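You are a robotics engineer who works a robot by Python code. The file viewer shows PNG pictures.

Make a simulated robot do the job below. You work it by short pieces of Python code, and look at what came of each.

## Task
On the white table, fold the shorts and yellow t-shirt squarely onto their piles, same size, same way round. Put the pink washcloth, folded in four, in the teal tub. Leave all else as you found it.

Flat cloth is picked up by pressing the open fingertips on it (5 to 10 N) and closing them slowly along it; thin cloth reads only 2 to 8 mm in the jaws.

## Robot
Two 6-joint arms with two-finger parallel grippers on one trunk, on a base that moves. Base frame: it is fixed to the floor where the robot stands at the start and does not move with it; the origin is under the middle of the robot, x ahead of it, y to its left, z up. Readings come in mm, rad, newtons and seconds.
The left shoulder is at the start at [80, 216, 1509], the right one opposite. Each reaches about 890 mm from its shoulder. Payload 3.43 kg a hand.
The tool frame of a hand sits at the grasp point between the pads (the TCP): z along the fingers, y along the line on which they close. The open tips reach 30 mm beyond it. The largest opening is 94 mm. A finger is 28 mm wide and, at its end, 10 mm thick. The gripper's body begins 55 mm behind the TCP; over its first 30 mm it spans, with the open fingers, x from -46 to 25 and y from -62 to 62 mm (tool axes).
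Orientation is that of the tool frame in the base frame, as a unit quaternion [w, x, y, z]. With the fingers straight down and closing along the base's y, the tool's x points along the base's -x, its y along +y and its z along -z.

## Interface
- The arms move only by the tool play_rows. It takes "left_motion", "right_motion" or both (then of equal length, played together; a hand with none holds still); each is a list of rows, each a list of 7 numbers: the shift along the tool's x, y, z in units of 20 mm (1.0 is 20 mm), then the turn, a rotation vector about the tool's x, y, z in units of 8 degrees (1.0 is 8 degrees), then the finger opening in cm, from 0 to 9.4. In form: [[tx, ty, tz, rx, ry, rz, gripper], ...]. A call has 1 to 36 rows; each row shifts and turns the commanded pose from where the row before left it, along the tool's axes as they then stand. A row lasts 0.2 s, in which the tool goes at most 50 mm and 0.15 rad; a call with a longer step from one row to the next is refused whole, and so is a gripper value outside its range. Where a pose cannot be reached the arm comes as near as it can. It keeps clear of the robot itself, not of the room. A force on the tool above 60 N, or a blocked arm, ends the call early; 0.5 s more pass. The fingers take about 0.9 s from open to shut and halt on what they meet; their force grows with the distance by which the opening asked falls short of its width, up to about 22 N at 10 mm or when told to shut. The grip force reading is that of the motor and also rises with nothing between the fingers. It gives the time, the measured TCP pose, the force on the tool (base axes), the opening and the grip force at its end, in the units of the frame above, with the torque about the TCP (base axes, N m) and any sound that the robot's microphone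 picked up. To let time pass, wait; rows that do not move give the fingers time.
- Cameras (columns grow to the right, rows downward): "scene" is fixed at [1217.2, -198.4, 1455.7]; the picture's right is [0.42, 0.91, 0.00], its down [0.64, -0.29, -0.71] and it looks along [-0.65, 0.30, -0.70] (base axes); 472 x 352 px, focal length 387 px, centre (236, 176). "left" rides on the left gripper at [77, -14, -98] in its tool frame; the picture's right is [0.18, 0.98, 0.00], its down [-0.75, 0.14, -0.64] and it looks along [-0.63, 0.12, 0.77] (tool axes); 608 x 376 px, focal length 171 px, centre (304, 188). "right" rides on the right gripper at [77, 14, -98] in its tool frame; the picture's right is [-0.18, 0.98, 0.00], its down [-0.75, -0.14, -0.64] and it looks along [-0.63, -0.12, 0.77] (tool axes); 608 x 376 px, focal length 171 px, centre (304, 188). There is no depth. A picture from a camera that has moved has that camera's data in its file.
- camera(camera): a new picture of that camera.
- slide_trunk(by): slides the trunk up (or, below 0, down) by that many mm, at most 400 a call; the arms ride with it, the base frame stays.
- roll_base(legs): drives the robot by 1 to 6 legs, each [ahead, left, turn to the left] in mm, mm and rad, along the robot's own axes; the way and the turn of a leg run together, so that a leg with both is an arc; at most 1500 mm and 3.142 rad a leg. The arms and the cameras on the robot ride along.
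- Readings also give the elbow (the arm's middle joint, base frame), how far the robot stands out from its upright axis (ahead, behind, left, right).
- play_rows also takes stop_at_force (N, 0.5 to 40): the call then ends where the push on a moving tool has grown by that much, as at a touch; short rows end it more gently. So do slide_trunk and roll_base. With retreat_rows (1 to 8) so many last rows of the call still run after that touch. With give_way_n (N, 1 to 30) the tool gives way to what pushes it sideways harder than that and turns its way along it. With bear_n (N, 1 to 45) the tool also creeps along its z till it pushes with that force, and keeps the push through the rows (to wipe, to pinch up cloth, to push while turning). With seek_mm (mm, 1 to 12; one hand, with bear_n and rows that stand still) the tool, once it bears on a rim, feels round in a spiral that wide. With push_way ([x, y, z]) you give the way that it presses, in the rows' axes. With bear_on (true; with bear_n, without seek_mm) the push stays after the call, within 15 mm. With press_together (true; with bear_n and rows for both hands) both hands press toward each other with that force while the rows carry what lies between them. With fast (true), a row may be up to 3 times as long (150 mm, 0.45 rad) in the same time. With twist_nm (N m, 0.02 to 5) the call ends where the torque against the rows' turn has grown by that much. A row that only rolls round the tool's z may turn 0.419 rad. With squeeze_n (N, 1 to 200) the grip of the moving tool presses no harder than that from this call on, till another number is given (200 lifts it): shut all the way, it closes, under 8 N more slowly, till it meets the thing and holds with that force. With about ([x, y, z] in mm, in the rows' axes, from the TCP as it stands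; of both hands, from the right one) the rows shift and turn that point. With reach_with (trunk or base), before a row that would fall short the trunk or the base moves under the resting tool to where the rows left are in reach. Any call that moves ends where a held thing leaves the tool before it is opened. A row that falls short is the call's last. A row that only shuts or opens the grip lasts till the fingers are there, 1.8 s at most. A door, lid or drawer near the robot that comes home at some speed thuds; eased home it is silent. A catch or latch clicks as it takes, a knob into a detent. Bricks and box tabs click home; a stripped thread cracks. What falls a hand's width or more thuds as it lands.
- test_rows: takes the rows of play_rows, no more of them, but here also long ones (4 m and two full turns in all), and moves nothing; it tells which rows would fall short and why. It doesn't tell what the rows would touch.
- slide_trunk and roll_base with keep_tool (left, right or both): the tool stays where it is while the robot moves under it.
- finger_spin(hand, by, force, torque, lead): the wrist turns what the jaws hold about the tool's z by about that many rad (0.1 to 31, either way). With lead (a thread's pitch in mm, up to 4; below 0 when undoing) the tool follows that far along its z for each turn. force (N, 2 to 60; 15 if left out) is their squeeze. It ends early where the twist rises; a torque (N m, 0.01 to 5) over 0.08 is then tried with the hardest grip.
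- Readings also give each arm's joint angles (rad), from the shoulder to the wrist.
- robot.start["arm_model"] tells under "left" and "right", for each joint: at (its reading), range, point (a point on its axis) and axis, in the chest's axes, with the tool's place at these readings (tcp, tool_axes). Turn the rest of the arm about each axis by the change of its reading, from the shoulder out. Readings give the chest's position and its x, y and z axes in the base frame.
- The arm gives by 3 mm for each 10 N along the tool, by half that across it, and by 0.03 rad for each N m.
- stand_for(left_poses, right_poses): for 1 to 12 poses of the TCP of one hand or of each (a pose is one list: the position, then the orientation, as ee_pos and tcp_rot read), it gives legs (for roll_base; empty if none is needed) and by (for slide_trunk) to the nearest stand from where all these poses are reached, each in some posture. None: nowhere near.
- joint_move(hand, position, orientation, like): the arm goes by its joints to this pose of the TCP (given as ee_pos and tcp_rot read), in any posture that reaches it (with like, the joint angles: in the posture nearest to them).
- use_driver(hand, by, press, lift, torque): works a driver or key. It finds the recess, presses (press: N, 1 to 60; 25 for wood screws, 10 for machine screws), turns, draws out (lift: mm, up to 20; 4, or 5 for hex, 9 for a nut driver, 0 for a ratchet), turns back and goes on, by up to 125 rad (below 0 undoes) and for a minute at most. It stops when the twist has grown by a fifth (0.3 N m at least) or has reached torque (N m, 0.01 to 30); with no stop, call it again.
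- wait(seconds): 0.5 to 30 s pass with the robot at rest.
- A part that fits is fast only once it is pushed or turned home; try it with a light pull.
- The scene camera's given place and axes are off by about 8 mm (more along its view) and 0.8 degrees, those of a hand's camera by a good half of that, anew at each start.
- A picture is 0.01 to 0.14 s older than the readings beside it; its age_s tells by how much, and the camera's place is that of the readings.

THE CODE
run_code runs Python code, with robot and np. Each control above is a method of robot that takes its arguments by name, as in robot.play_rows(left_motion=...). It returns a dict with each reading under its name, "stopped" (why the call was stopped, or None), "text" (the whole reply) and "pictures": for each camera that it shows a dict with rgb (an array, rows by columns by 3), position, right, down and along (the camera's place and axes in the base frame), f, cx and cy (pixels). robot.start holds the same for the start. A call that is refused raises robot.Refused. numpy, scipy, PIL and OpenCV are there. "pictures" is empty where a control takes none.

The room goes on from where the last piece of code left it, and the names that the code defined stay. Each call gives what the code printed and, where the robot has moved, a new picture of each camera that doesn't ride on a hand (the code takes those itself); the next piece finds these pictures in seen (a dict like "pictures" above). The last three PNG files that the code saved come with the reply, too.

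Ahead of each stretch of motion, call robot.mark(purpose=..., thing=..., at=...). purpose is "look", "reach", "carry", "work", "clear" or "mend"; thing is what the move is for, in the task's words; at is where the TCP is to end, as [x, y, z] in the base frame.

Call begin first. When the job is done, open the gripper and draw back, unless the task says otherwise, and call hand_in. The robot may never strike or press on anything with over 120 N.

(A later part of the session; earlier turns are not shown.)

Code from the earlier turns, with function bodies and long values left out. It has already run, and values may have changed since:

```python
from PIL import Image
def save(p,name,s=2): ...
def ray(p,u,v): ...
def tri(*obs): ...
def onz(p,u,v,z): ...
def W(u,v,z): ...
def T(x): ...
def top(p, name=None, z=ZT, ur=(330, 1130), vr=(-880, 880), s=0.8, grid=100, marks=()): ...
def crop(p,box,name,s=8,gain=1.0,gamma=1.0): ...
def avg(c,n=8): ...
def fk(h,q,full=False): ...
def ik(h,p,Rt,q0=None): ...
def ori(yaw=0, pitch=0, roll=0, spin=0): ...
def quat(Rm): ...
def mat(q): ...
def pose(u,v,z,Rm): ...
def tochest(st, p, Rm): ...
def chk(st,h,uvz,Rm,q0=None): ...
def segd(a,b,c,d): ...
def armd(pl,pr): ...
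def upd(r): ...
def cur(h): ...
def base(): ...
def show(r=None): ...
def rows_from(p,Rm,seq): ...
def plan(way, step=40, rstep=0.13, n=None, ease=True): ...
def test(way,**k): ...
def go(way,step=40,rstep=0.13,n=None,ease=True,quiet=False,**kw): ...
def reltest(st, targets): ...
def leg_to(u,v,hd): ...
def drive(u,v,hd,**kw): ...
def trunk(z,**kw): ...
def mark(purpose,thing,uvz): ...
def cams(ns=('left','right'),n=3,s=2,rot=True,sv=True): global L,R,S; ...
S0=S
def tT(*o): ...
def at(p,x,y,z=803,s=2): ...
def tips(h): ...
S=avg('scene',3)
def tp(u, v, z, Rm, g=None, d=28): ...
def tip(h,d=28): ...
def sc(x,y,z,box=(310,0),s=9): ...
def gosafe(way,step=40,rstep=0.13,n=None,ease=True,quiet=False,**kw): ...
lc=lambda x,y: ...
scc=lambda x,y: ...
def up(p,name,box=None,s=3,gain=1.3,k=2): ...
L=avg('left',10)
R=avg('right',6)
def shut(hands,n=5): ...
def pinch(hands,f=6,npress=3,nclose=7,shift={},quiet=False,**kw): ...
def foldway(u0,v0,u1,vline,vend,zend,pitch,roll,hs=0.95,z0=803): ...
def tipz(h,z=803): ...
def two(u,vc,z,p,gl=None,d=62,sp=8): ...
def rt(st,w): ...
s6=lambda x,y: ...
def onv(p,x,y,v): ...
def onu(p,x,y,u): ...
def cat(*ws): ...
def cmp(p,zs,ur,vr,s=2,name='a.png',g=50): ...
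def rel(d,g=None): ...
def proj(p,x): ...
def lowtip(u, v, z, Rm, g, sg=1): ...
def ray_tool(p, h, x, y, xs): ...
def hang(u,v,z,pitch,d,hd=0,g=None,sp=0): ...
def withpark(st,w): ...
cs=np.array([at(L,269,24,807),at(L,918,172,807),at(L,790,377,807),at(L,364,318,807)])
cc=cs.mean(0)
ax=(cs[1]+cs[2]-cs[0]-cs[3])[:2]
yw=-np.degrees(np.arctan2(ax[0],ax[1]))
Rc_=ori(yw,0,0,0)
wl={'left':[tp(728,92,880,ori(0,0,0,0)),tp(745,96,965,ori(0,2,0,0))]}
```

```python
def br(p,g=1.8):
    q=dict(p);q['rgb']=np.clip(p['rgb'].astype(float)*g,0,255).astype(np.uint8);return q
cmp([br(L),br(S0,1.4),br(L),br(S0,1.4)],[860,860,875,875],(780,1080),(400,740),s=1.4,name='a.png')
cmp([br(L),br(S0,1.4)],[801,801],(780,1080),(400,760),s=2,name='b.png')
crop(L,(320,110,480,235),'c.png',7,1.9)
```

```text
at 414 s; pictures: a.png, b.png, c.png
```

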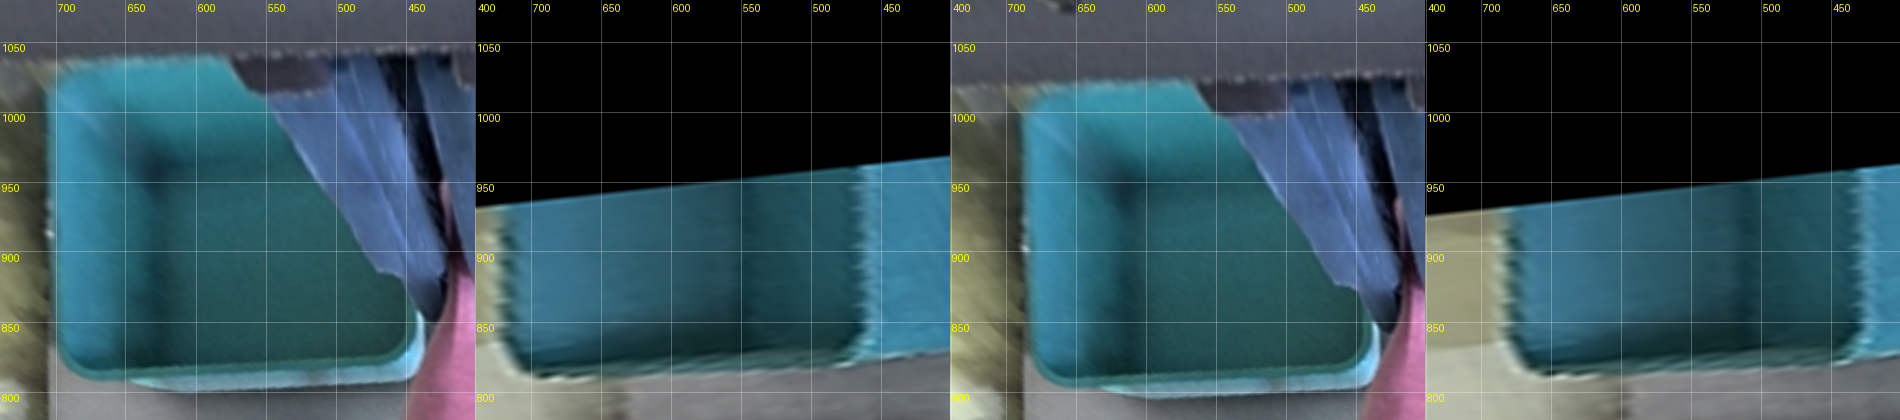

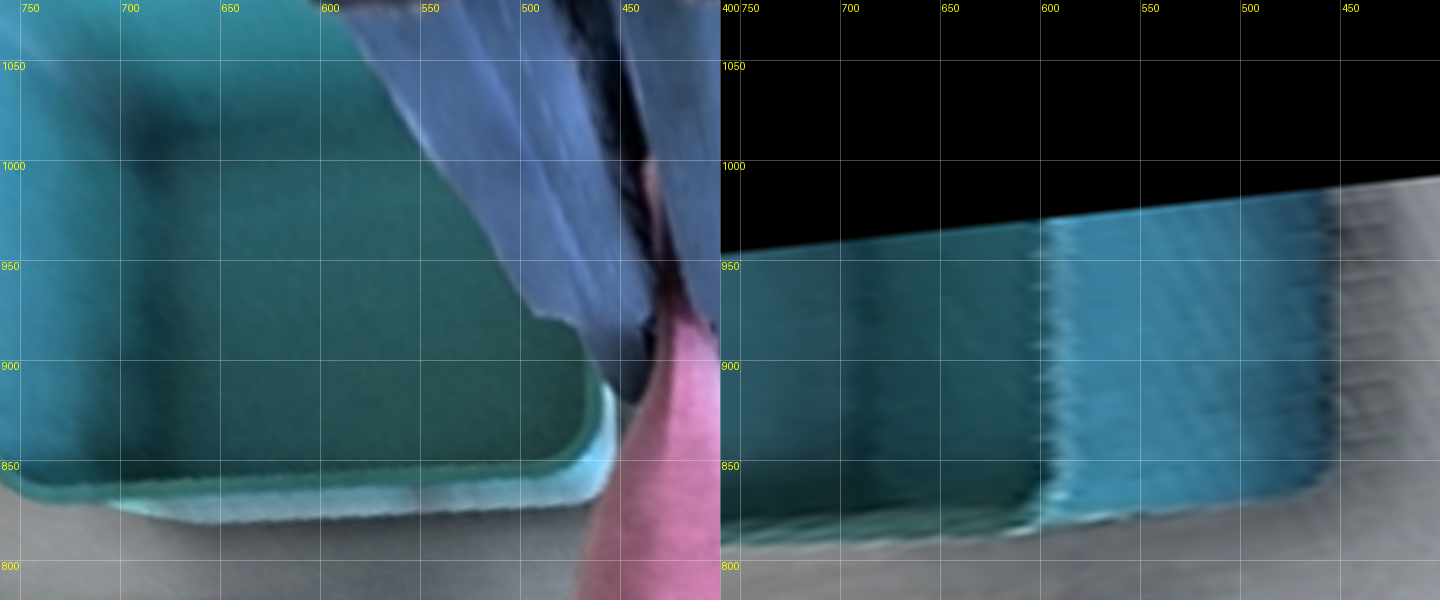

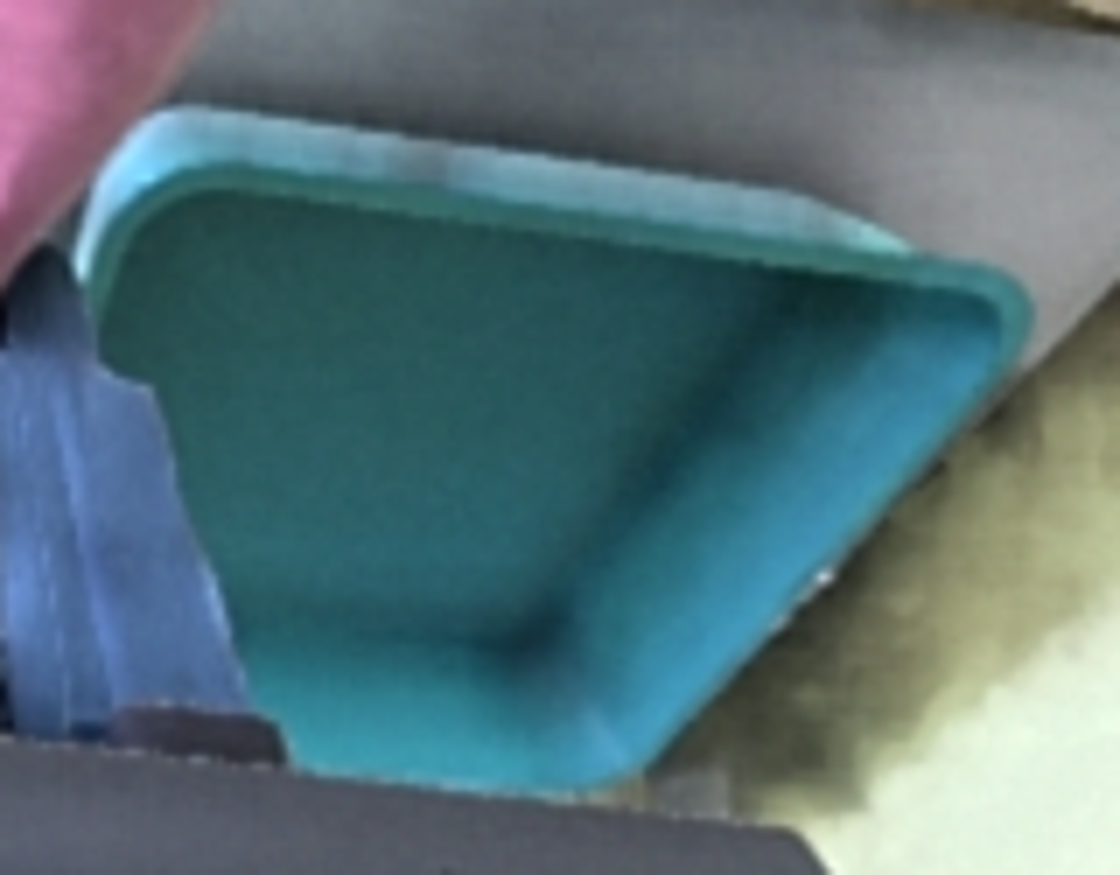

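```python
def sweep(p):
    return {'left':[tp(917,400,955,ori(2,p,0,0)),tp(920,485,935,ori(2,p,-8,0)),tp(920,522,905,ori(2,p,-14,0)),tp(919,552,872,ori(2,p,-18,0)),tp(918,576,842,ori(2,p,-20,0)),tp(918,586,823,ori(2,p,-20,0))]}
b=base()
for ch in (1420,1390,1360):
    for p in (4,8): print(ch,p,rt((b[0],b[1],b[2],ch),sweep(p))[:120])
print(robot.test_rows(**plan({'left':[tp(917,400,1065,ori(2,6,0,0))]}))['text'][:200])
```

```text
1420 4 left hand would fall short: row 5, 6 (row 5: the arm is stretched; short by 10.0 mm and 0.017 rad; the last pose is in r
1420 8 left hand would fall short: row 6 (row 6: the arm is stretched; short by 7.0 mm and 0.0 rad; the last pose is in reach w
1390 4 every row is in reach
1390 8 every row is in reach
1360 4 every row is in reach
1360 8 every row is in reach
every row is in reach
at 414 s; pictures: scene
```

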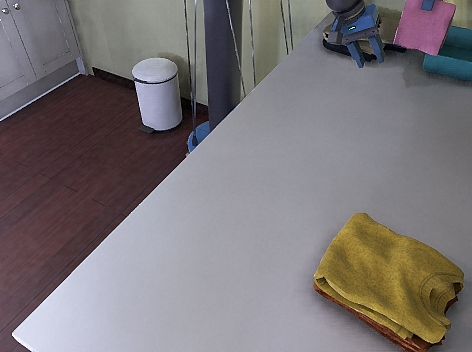

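```python
mark('carry','pink washcloth',(915,596,849))
gosafe({'left':[tp(917,398,1020,ori(2,6,0,0))]},step=25,quiet=True)
trunk(1435)
trunk(1375,keep_tool='left')
print(tip('left'))
sw=sweep(6)
gosafe({'left':sw['left'][1:4]},step=18)
cams(['left','scene'],n=3,sv=False)
crop(L,(120,20,500,230),'a.png',3,1.8);crop(S,(400,0,472,95),'b.png',9,1.2)
```

```text
left [913.6 395.6 983.2] zdir [ 0.1   0.01 -0.99] ydir [-0.04  1.    0.  ] F [ 2.8 -0.3 -0.4] w 9.6 gf 20.3 q [-0.35  0.85  0.    0.73 -0.04 -1.48  0.38]
right [717.3  47.2 947.6] zdir [ 0.48  0.26 -0.84] ydir [-0.87 -0.01 -0.5 ] F [ 0.9 -0.3 -0.7] w 38.4 gf 0.1 q [ 0.53 -0.01  0.    1.84  0.49 -1.52 -2.12]
base [2.3430e+02 3.8310e+02 3.0000e-01 1.4346e+03] t 417.5
left [914.  395.5 983.6] zdir [ 0.1   0.01 -0.99] ydir [-0.04  1.    0.  ] F [ 2.2  0.4 -0.3] w 9.6 gf 20.3 q [-0.35  0.84  0.    0.92 -0.04 -1.67  0.37]
right [717.7  47.6 887.8] zdir [ 0.48  0.26 -0.84] ydir [-0.87 -0.   -0.5 ] F [ 0.2 -0.5  0.4] w 38.4 gf 0.0 q [ 0.52 -0.01  0.    1.84  0.48 -1.51 -2.12]
base [2.3450e+02 3.8310e+02 3.0000e-01 1.3754e+03] t 419.1
[916.9 395.7 955.8]
  > left joints allow a turn about the tool's z of: [2.967, -2.967]
left [915.6 561.7 898.1] zdir [ 0.11 -0.31 -0.95] ydir [-0.    0.95 -0.31] F [ 2.   0.9 -0.6] w 9.6 gf 19.7 q [ 0.04  0.7   0.    0.89  0.32 -1.49 -0.04]
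right [717.5  47.7 887.3] zdir [ 0.48  0.26 -0.84] ydir [-0.87 -0.   -0.5 ] F [-0.1 -0.3  0.5] w 38.4 gf 0.1 q [ 0.52 -0.01  0.    1.84  0.48 -1.51 -2.12]
base [2.3440e+02 3.8320e+02 3.0000e-01 1.3754e+03] t 423.1
at 423 s; pictures: scene, a.png, b.png
```

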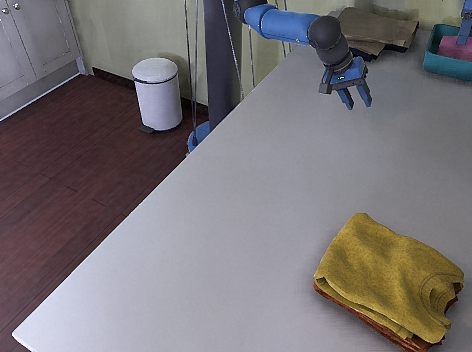

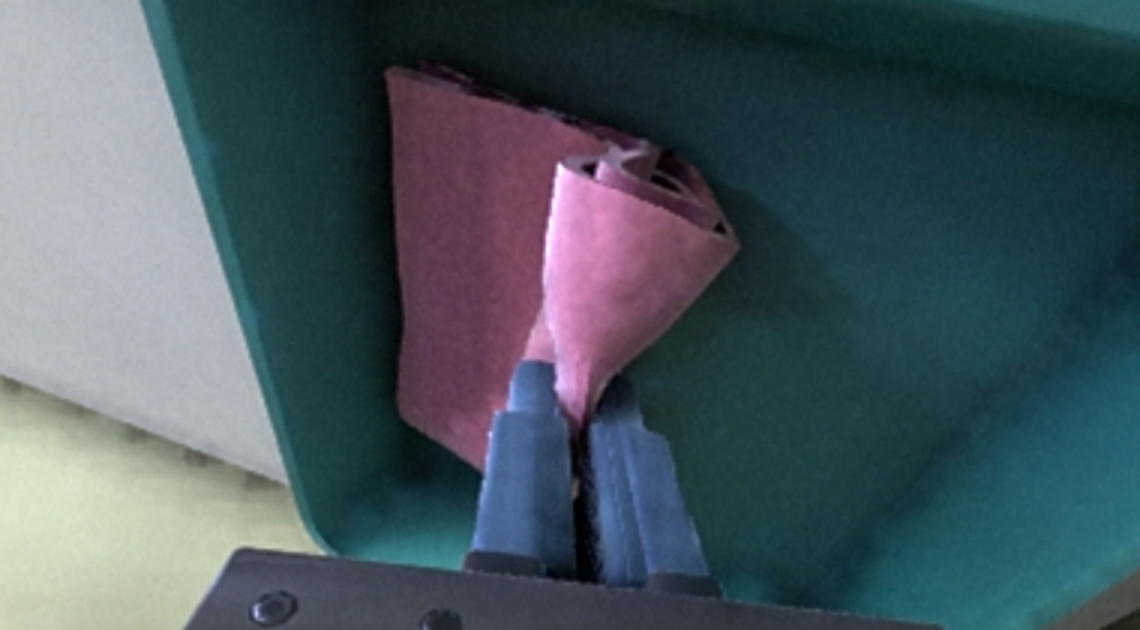

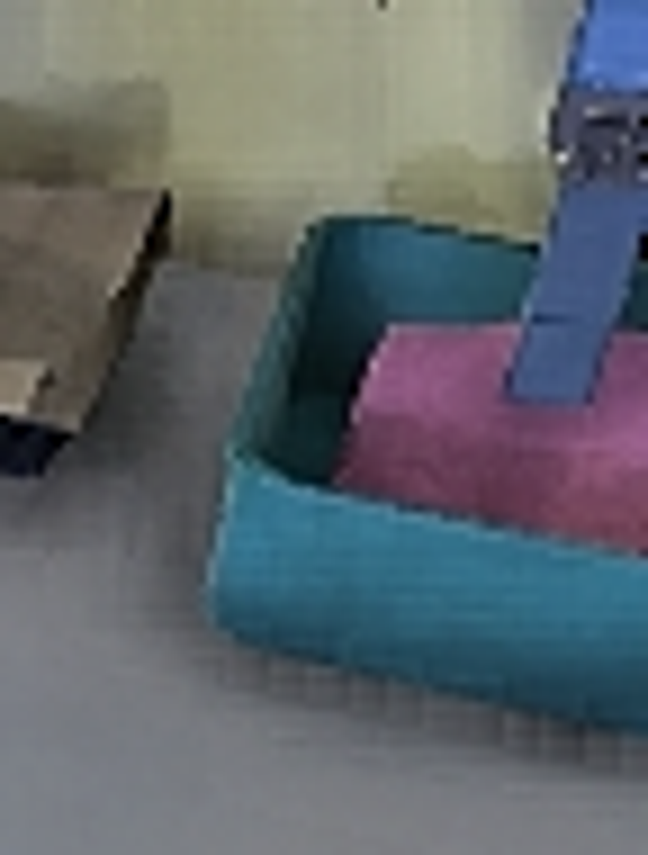

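```python
f2=lambda x,y,z: at(L,2*(120+x/3),2*(20+y/3),z)
print(f2(388,72,818),f2(400,412,818),f2(422,64,808))
gosafe({'left':[tp(918,574,846,ori(2,5,-20,0)),tp(918,586,828,ori(2,5,-22,0))]},step=9,stop_at_force=6)
cams(['left','scene'],n=3,sv=False)
crop(L,(120,20,500,230),'a.png',3,1.8);crop(S,(400,0,472,95),'b.png',9,1.2)
print(tip('left'))
```

```text
[858.9 471.1 818. ] [980.9 471.6 818. ] [856.3 476.5 808. ]
  > left joints allow a turn about the tool's z of: [2.793, -3.142]
left [915.4 596.4 853.8] zdir [ 0.1  -0.37 -0.93] ydir [ 0.    0.93 -0.37] F [1.1 0.  0.7] w 9.6 gf 19.8 q [ 0.12  0.8   0.    0.55  0.4  -1.32 -0.2 ]
right [717.5  47.7 887.4] zdir [ 0.48  0.26 -0.84] ydir [-0.87 -0.   -0.5 ] F [-0.  -0.4  0.5] w 38.4 gf 0.0 q [ 0.52 -0.01  0.    1.84  0.48 -1.51 -2.12]
base [2.3430e+02 3.8330e+02 3.0000e-01 1.3754e+03] t 425.8
[918.  586.1 827.9]
at 426 s; pictures: scene, a.png, b.png
```

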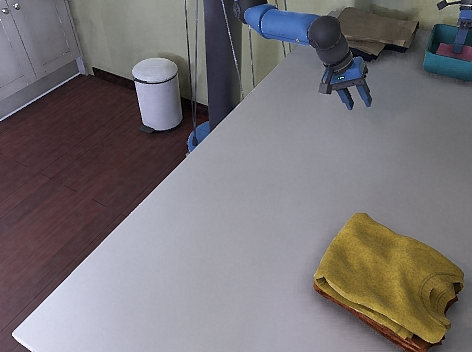

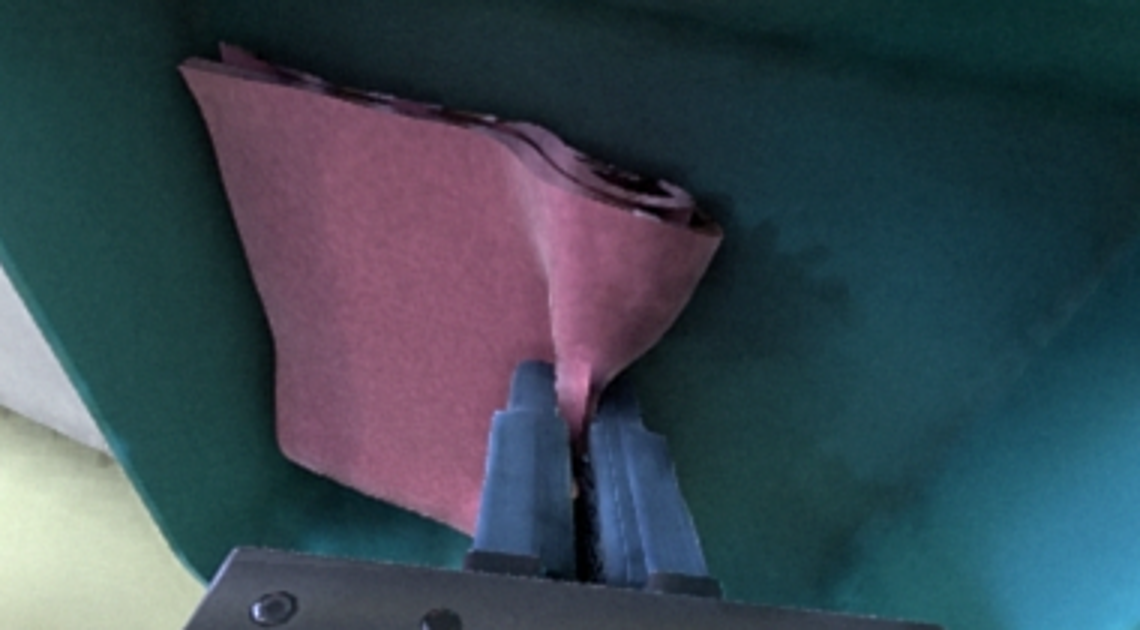

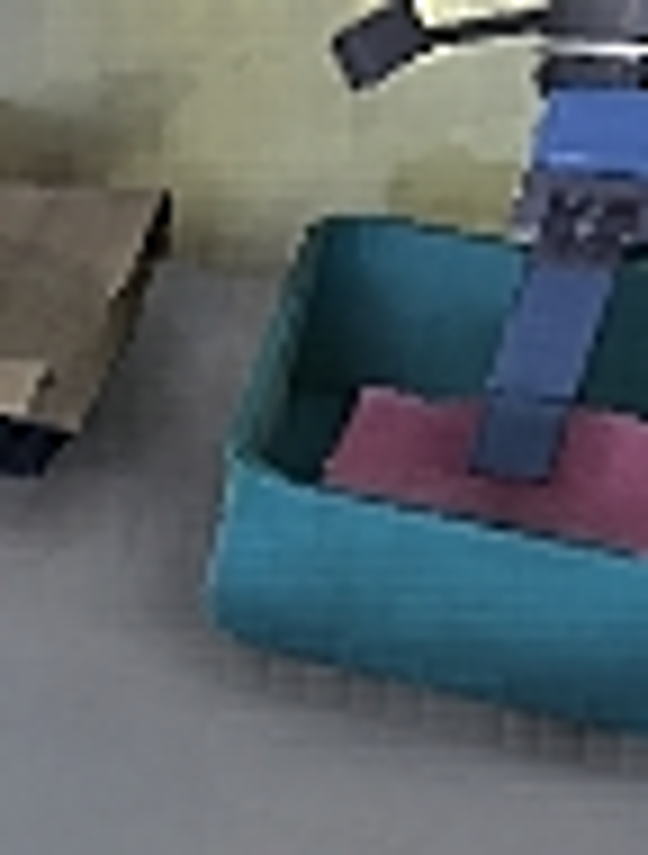

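```python
mark('clear','pink washcloth',(915,625,870))
gosafe({'left':[tp(918,606,830,ori(2,5,-20,0),5.2)]},n=5,ease=False)
cams(['left'],n=3,sv=False)
crop(L,(120,20,500,230),'a.png',3,1.8)
```

```text
> left joints allow a turn about the tool's z of: [2.793, -3.142]
left [916.1 615.8 856.2] zdir [ 0.09 -0.35 -0.93] ydir [-0.    0.94 -0.35] F [ 1.5 -1.7 -0.2] w 52.0 gf 0.0 q [ 0.14  0.81  0.    0.54  0.38 -1.32 -0.22]
right [717.6  47.7 887.3] zdir [ 0.48  0.26 -0.84] ydir [-0.87 -0.   -0.5 ] F [-0.  -0.4  0.6] w 38.4 gf 0.0 q [ 0.52 -0.01  0.    1.84  0.48 -1.51 -2.12]
base [2.3440e+02 3.8330e+02 3.0000e-01 1.3754e+03] t 427.1
at 427 s; pictures: scene, a.png
```

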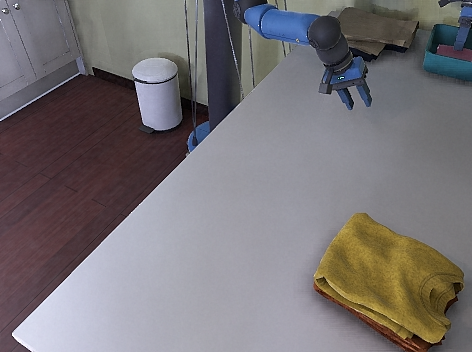

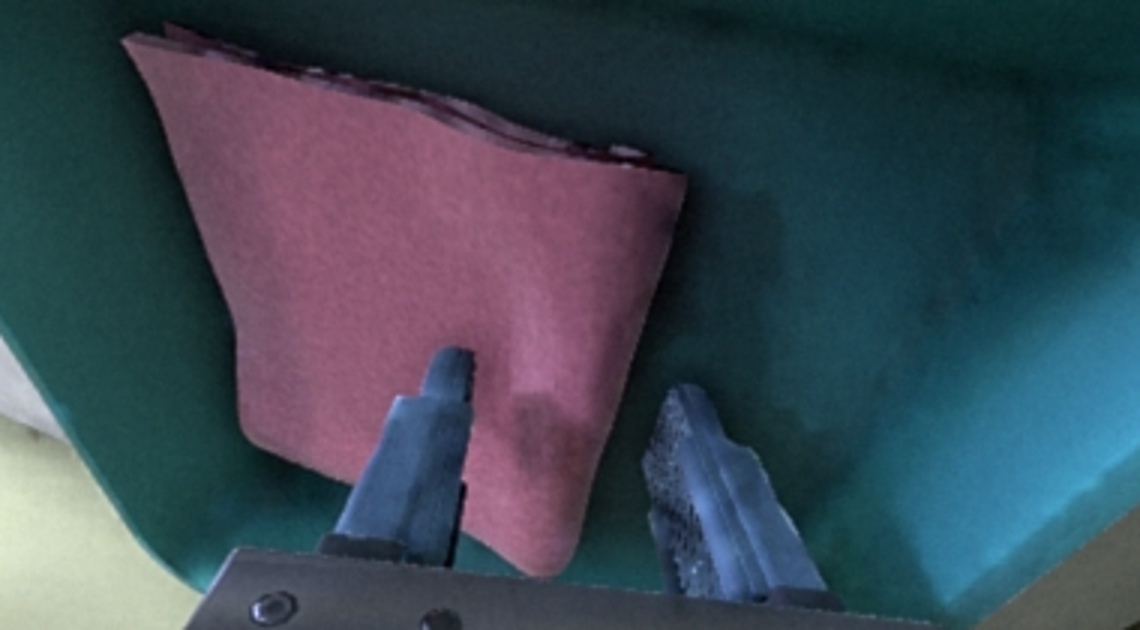

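```python
mark('clear','pink washcloth',(870,570,975))
gosafe({'left':[tp(917,607,880,ori(2,6,-14,0),5.2),tp(890,575,945,ori(2,12,0,0),7.5)]},step=22)
cams(['left','scene'],n=5)
cmp([br(L,1.7)],[820],(790,1050),(420,710),s=3,name='a.png')
```

```text
> left joints allow a turn about the tool's z of: [2.967, -2.793]
left [883.8 574.1 972.7] zdir [ 0.21  0.01 -0.98] ydir [-0.04  1.    0.  ] F [ 0.8  0.6 -0.6] w 76.0 gf 0.1 q [-0.06  0.55  0.    1.41 -0.02 -1.75  0.08]
right [717.5  47.6 887.4] zdir [ 0.48  0.26 -0.84] ydir [-0.87 -0.   -0.5 ] F [ 0.1 -0.1  0.7] w 38.4 gf 0.0 q [ 0.52 -0.01  0.    1.84  0.48 -1.51 -2.12]
base [2.3420e+02 3.8310e+02 3.0000e-01 1.3755e+03] t 429.8
at 430 s; pictures: scene, left.png, scene.png, a.png
```

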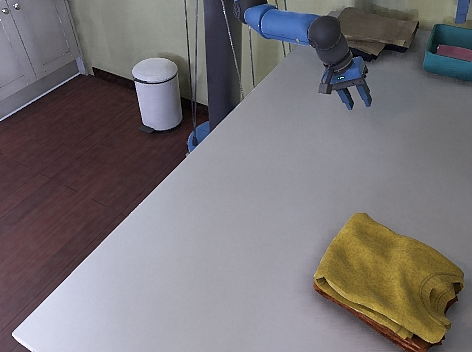

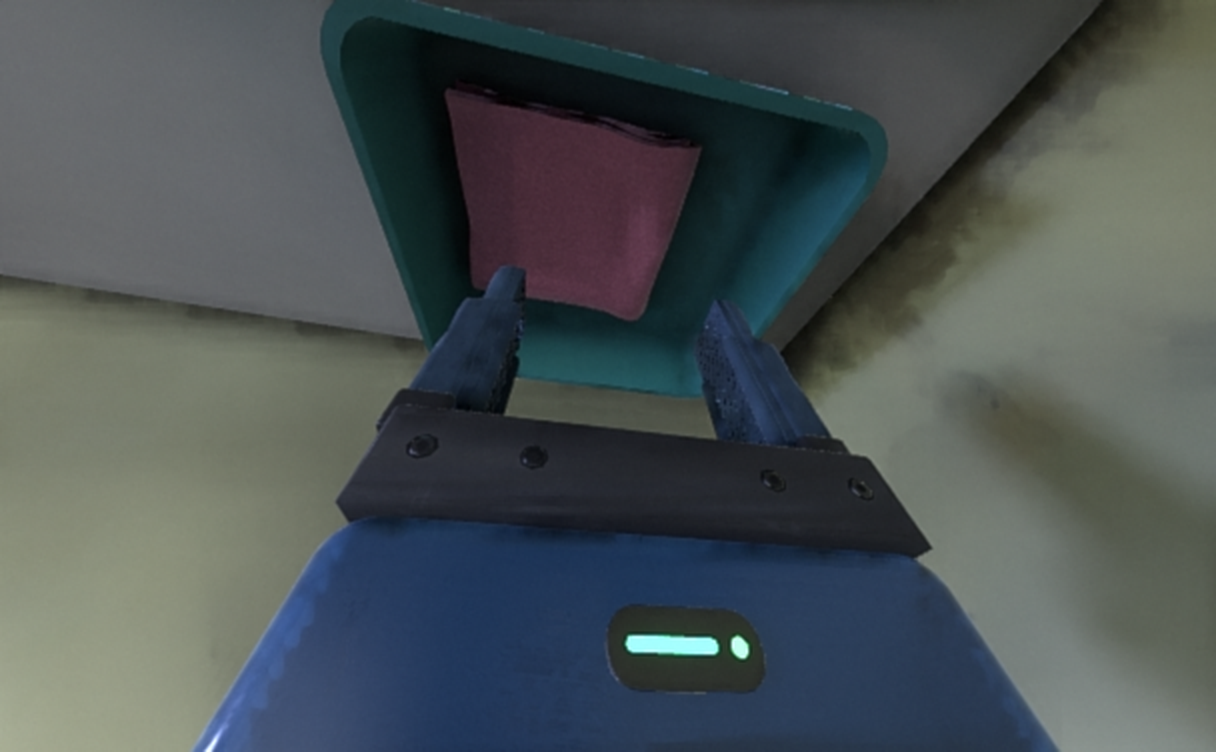

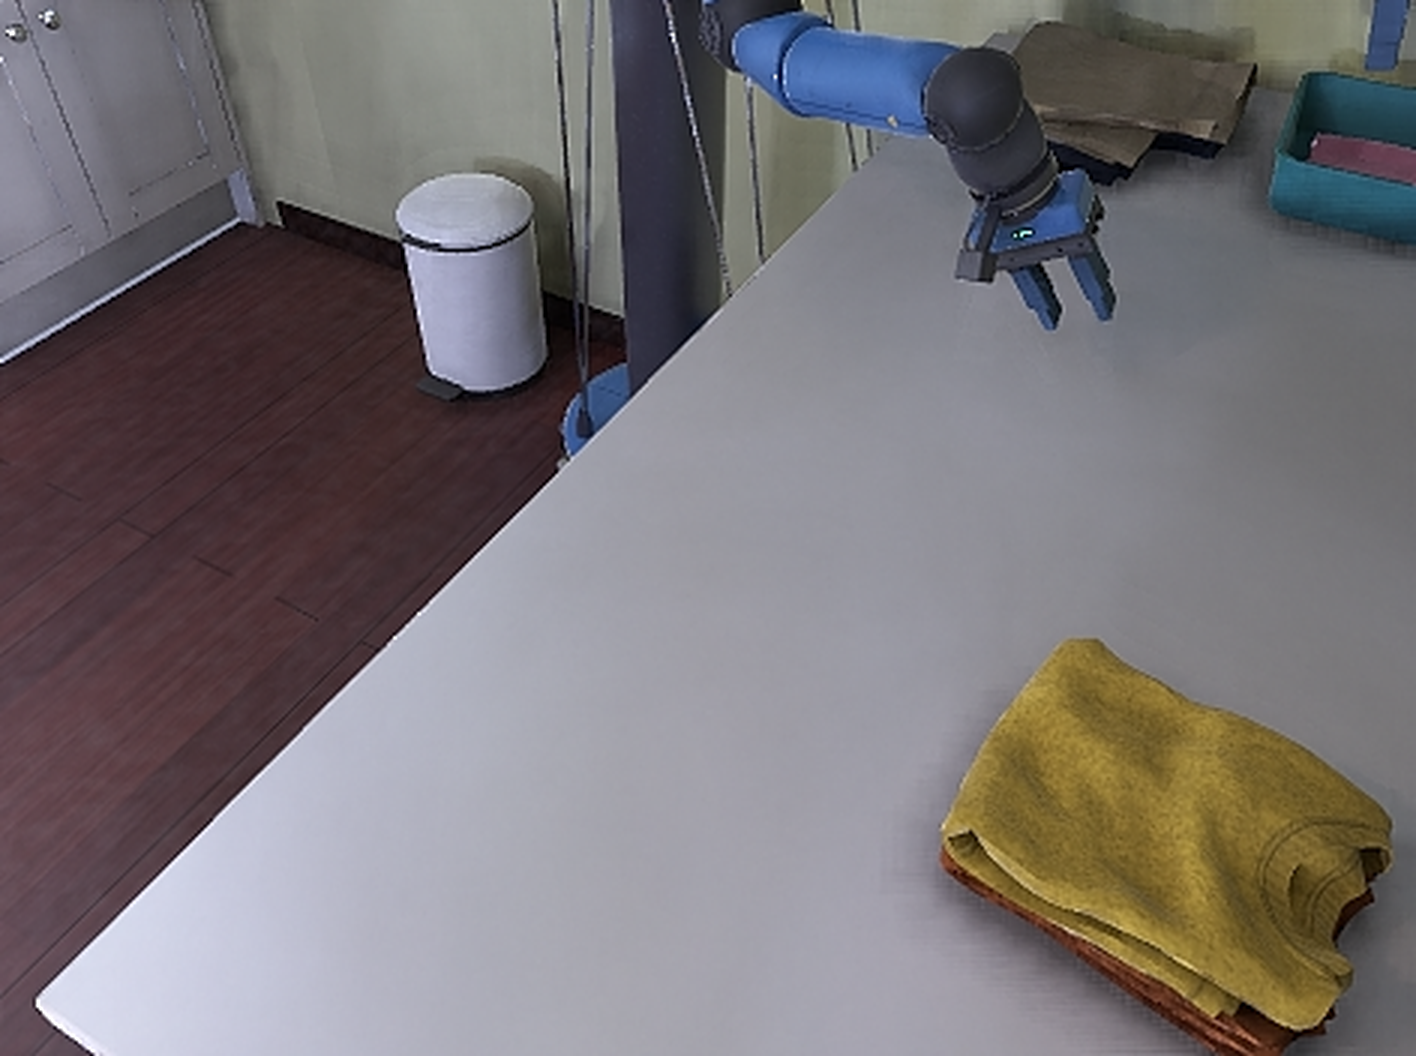

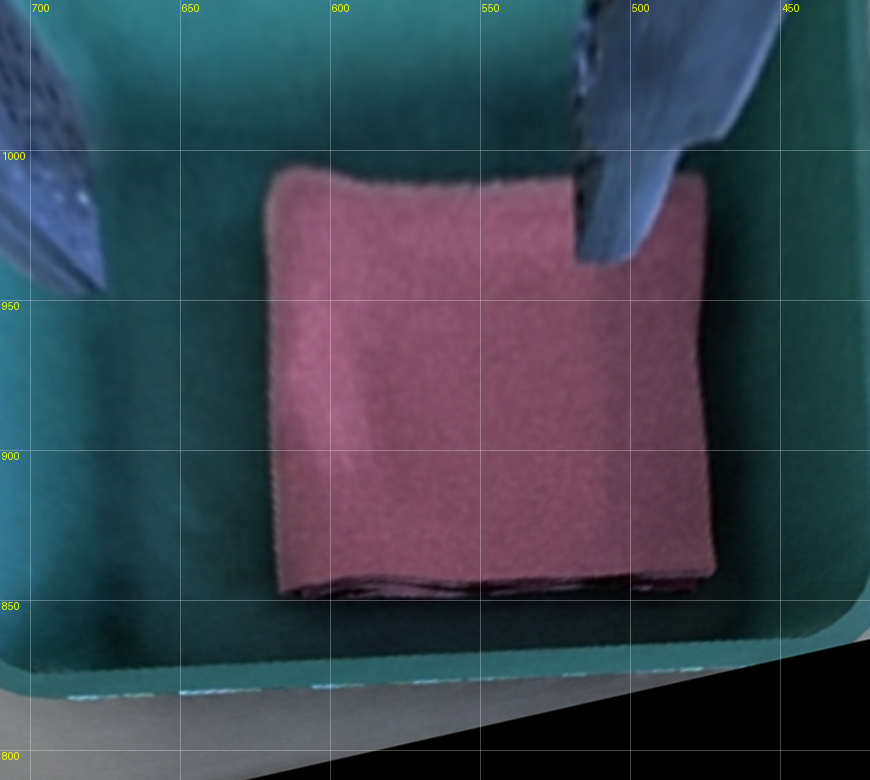

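```python
mark('clear','pink washcloth',(680,560,1130))
trunk(1500)
wz={'left':[tp(690,560,1085,ori(0,25,0,0),9.0)],'right':[tp(650,70,1070,ori(0,38,10,90),9.0)]}
gosafe(wz,step=35)
cams(['left','right','scene'],n=5)
cmp([br(L,1.5),br(S,1.3),br(S0,1.3)],[850,850,825],(430,820),(370,760),s=1.5,name='a.png')
```

```text
left [ 883.6  574.5 1096.1] zdir [ 0.21  0.01 -0.98] ydir [-0.04  1.    0.  ] F [ 1.7  0.4 -0.2] w 76.0 gf 0.2 q [-0.05  0.55  0.    1.41 -0.02 -1.75  0.08]
right [ 717.2   47.8 1011.1] zdir [ 0.48  0.26 -0.84] ydir [-0.87 -0.01 -0.5 ] F [-0.3  0.1  0. ] w 38.4 gf 0.1 q [ 0.52 -0.01  0.    1.84  0.48 -1.51 -2.12]
base [2.3440e+02 3.8320e+02 3.0000e-01 1.4998e+03] t 431.9
  > left joints allow a turn about the tool's z of: [2.967, -2.793]
  > right joints allow a turn about the tool's z of: [5.061, -0.873]
left [ 678.1  560.6 1110.5] zdir [ 0.42  0.   -0.91] ydir [0. 1. 0.] F [ 1.2 -0.1  0.1] w 88.8 gf 0.0 q [-0.14 -0.09  0.    2.3  -0.06 -1.78  0.11]
right [ 632.6   66.5 1092.3] zdir [ 0.6   0.17 -0.78] ydir [-0.79  0.   -0.61] F [-1.2  0.2  0.5] w 89.6 gf 0.1 q [ 0.62 -0.27  0.    2.32  0.51 -1.57 -2.12]
base [2.3400e+02 3.8320e+02 3.0000e-01 1.4999e+03] t 434.5
at 435 s; pictures: scene, right.png, scene.png, a.png
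```

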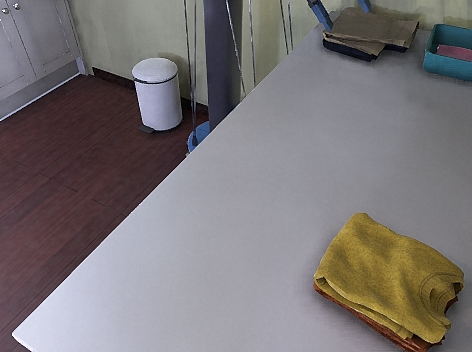

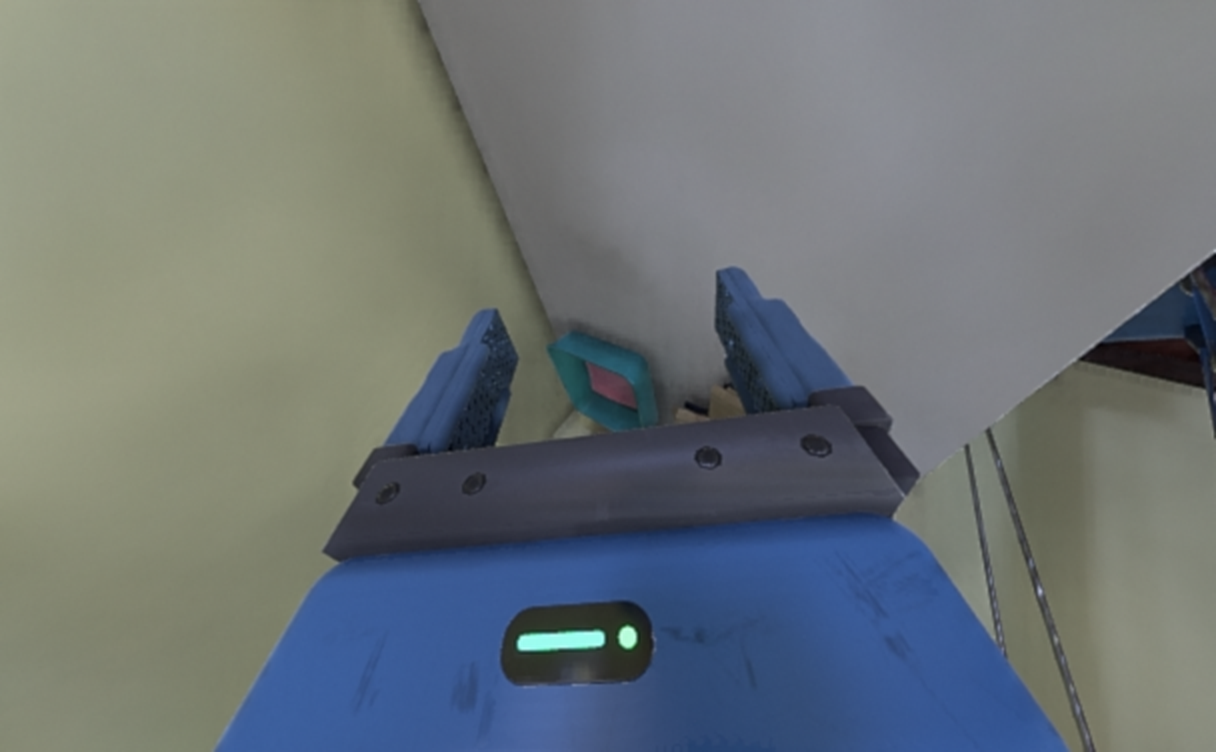

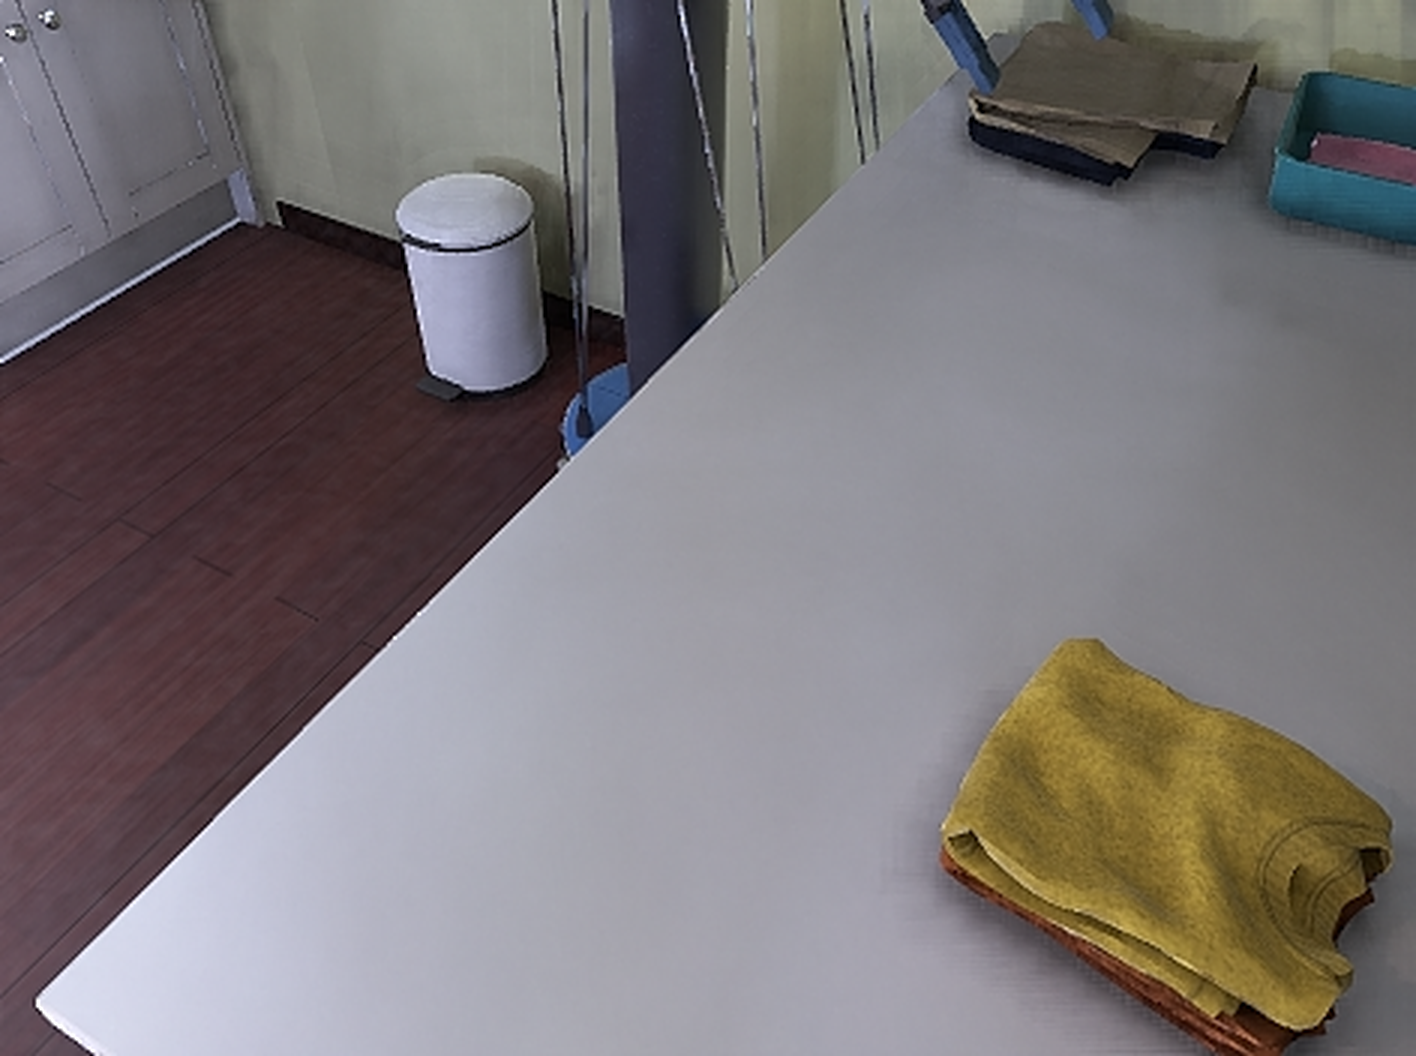

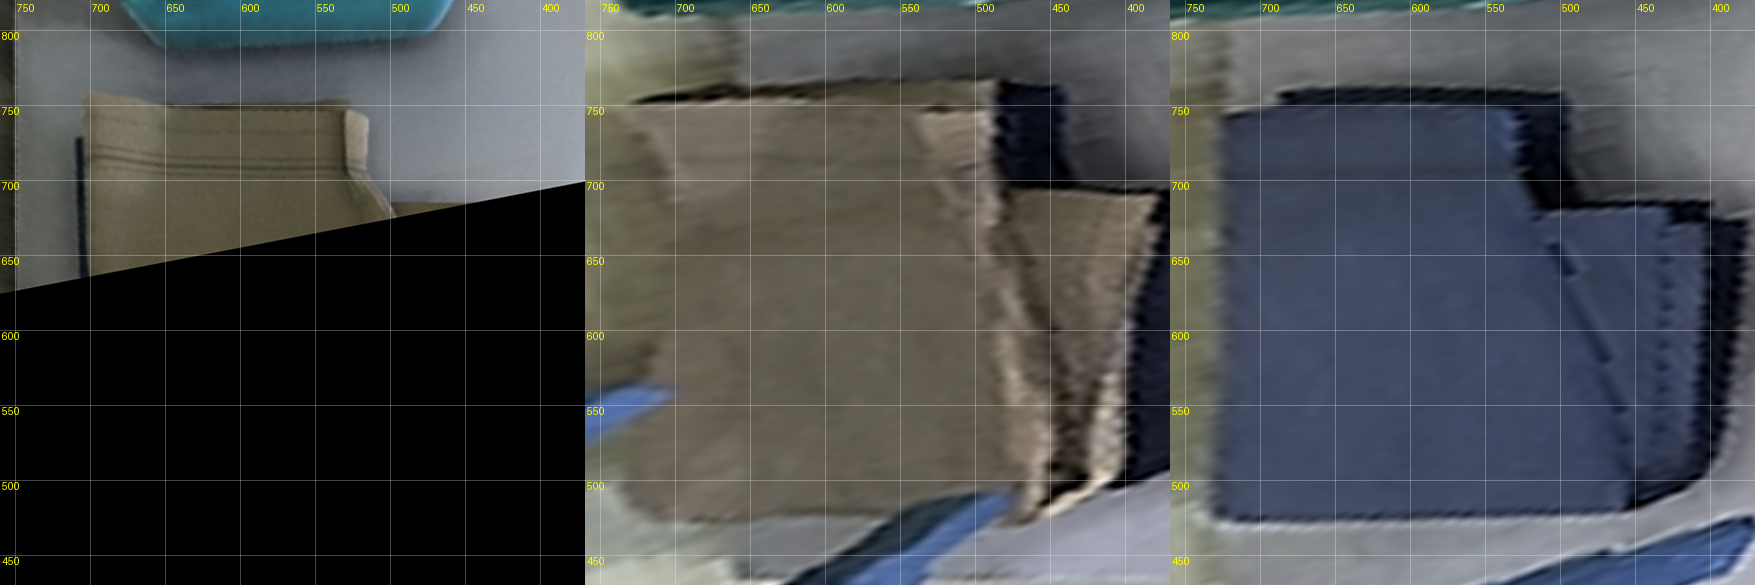

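```python
I=Image.fromarray(np.hstack([S0['rgb'],S['rgb']]));I.resize((I.width*2,I.height*2),Image.LANCZOS).save('a.png')
cmp([S0,S,S],[815,815,862],(780,1080),(-560,-270),s=2,name='b.png')
```

```text
at 435 s; pictures: a.png, b.png
```

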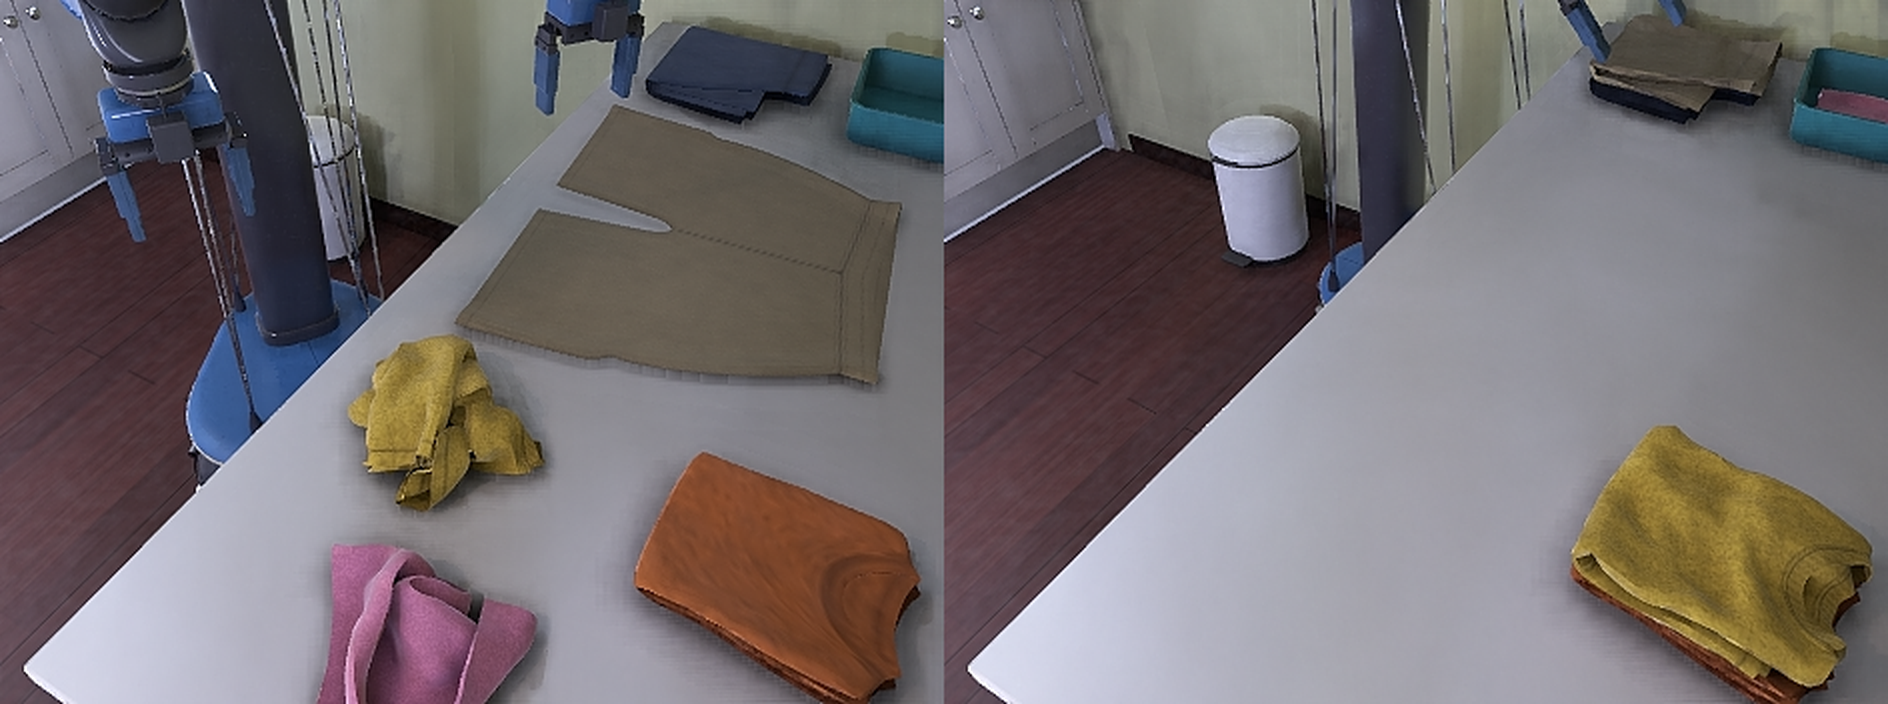

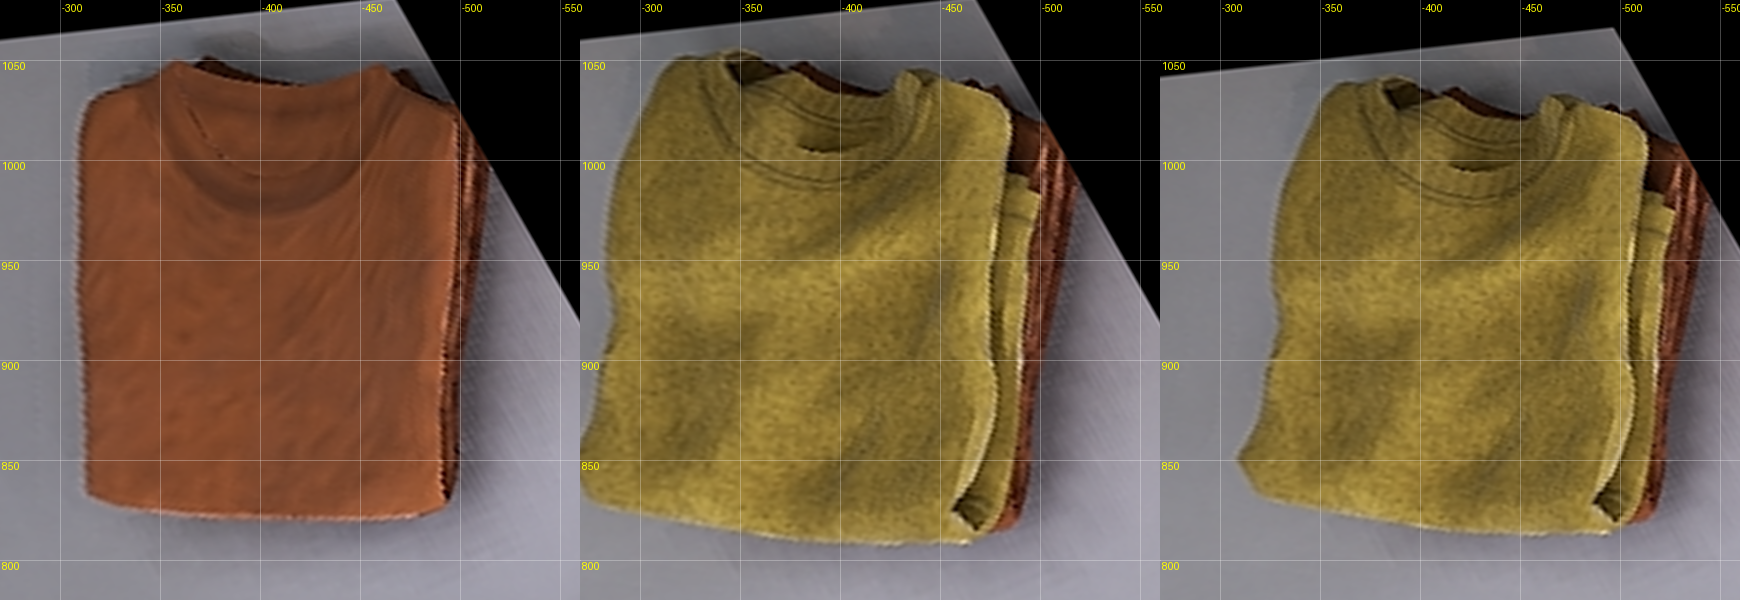

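Request:
hand_in()

```text
Handed in.
```

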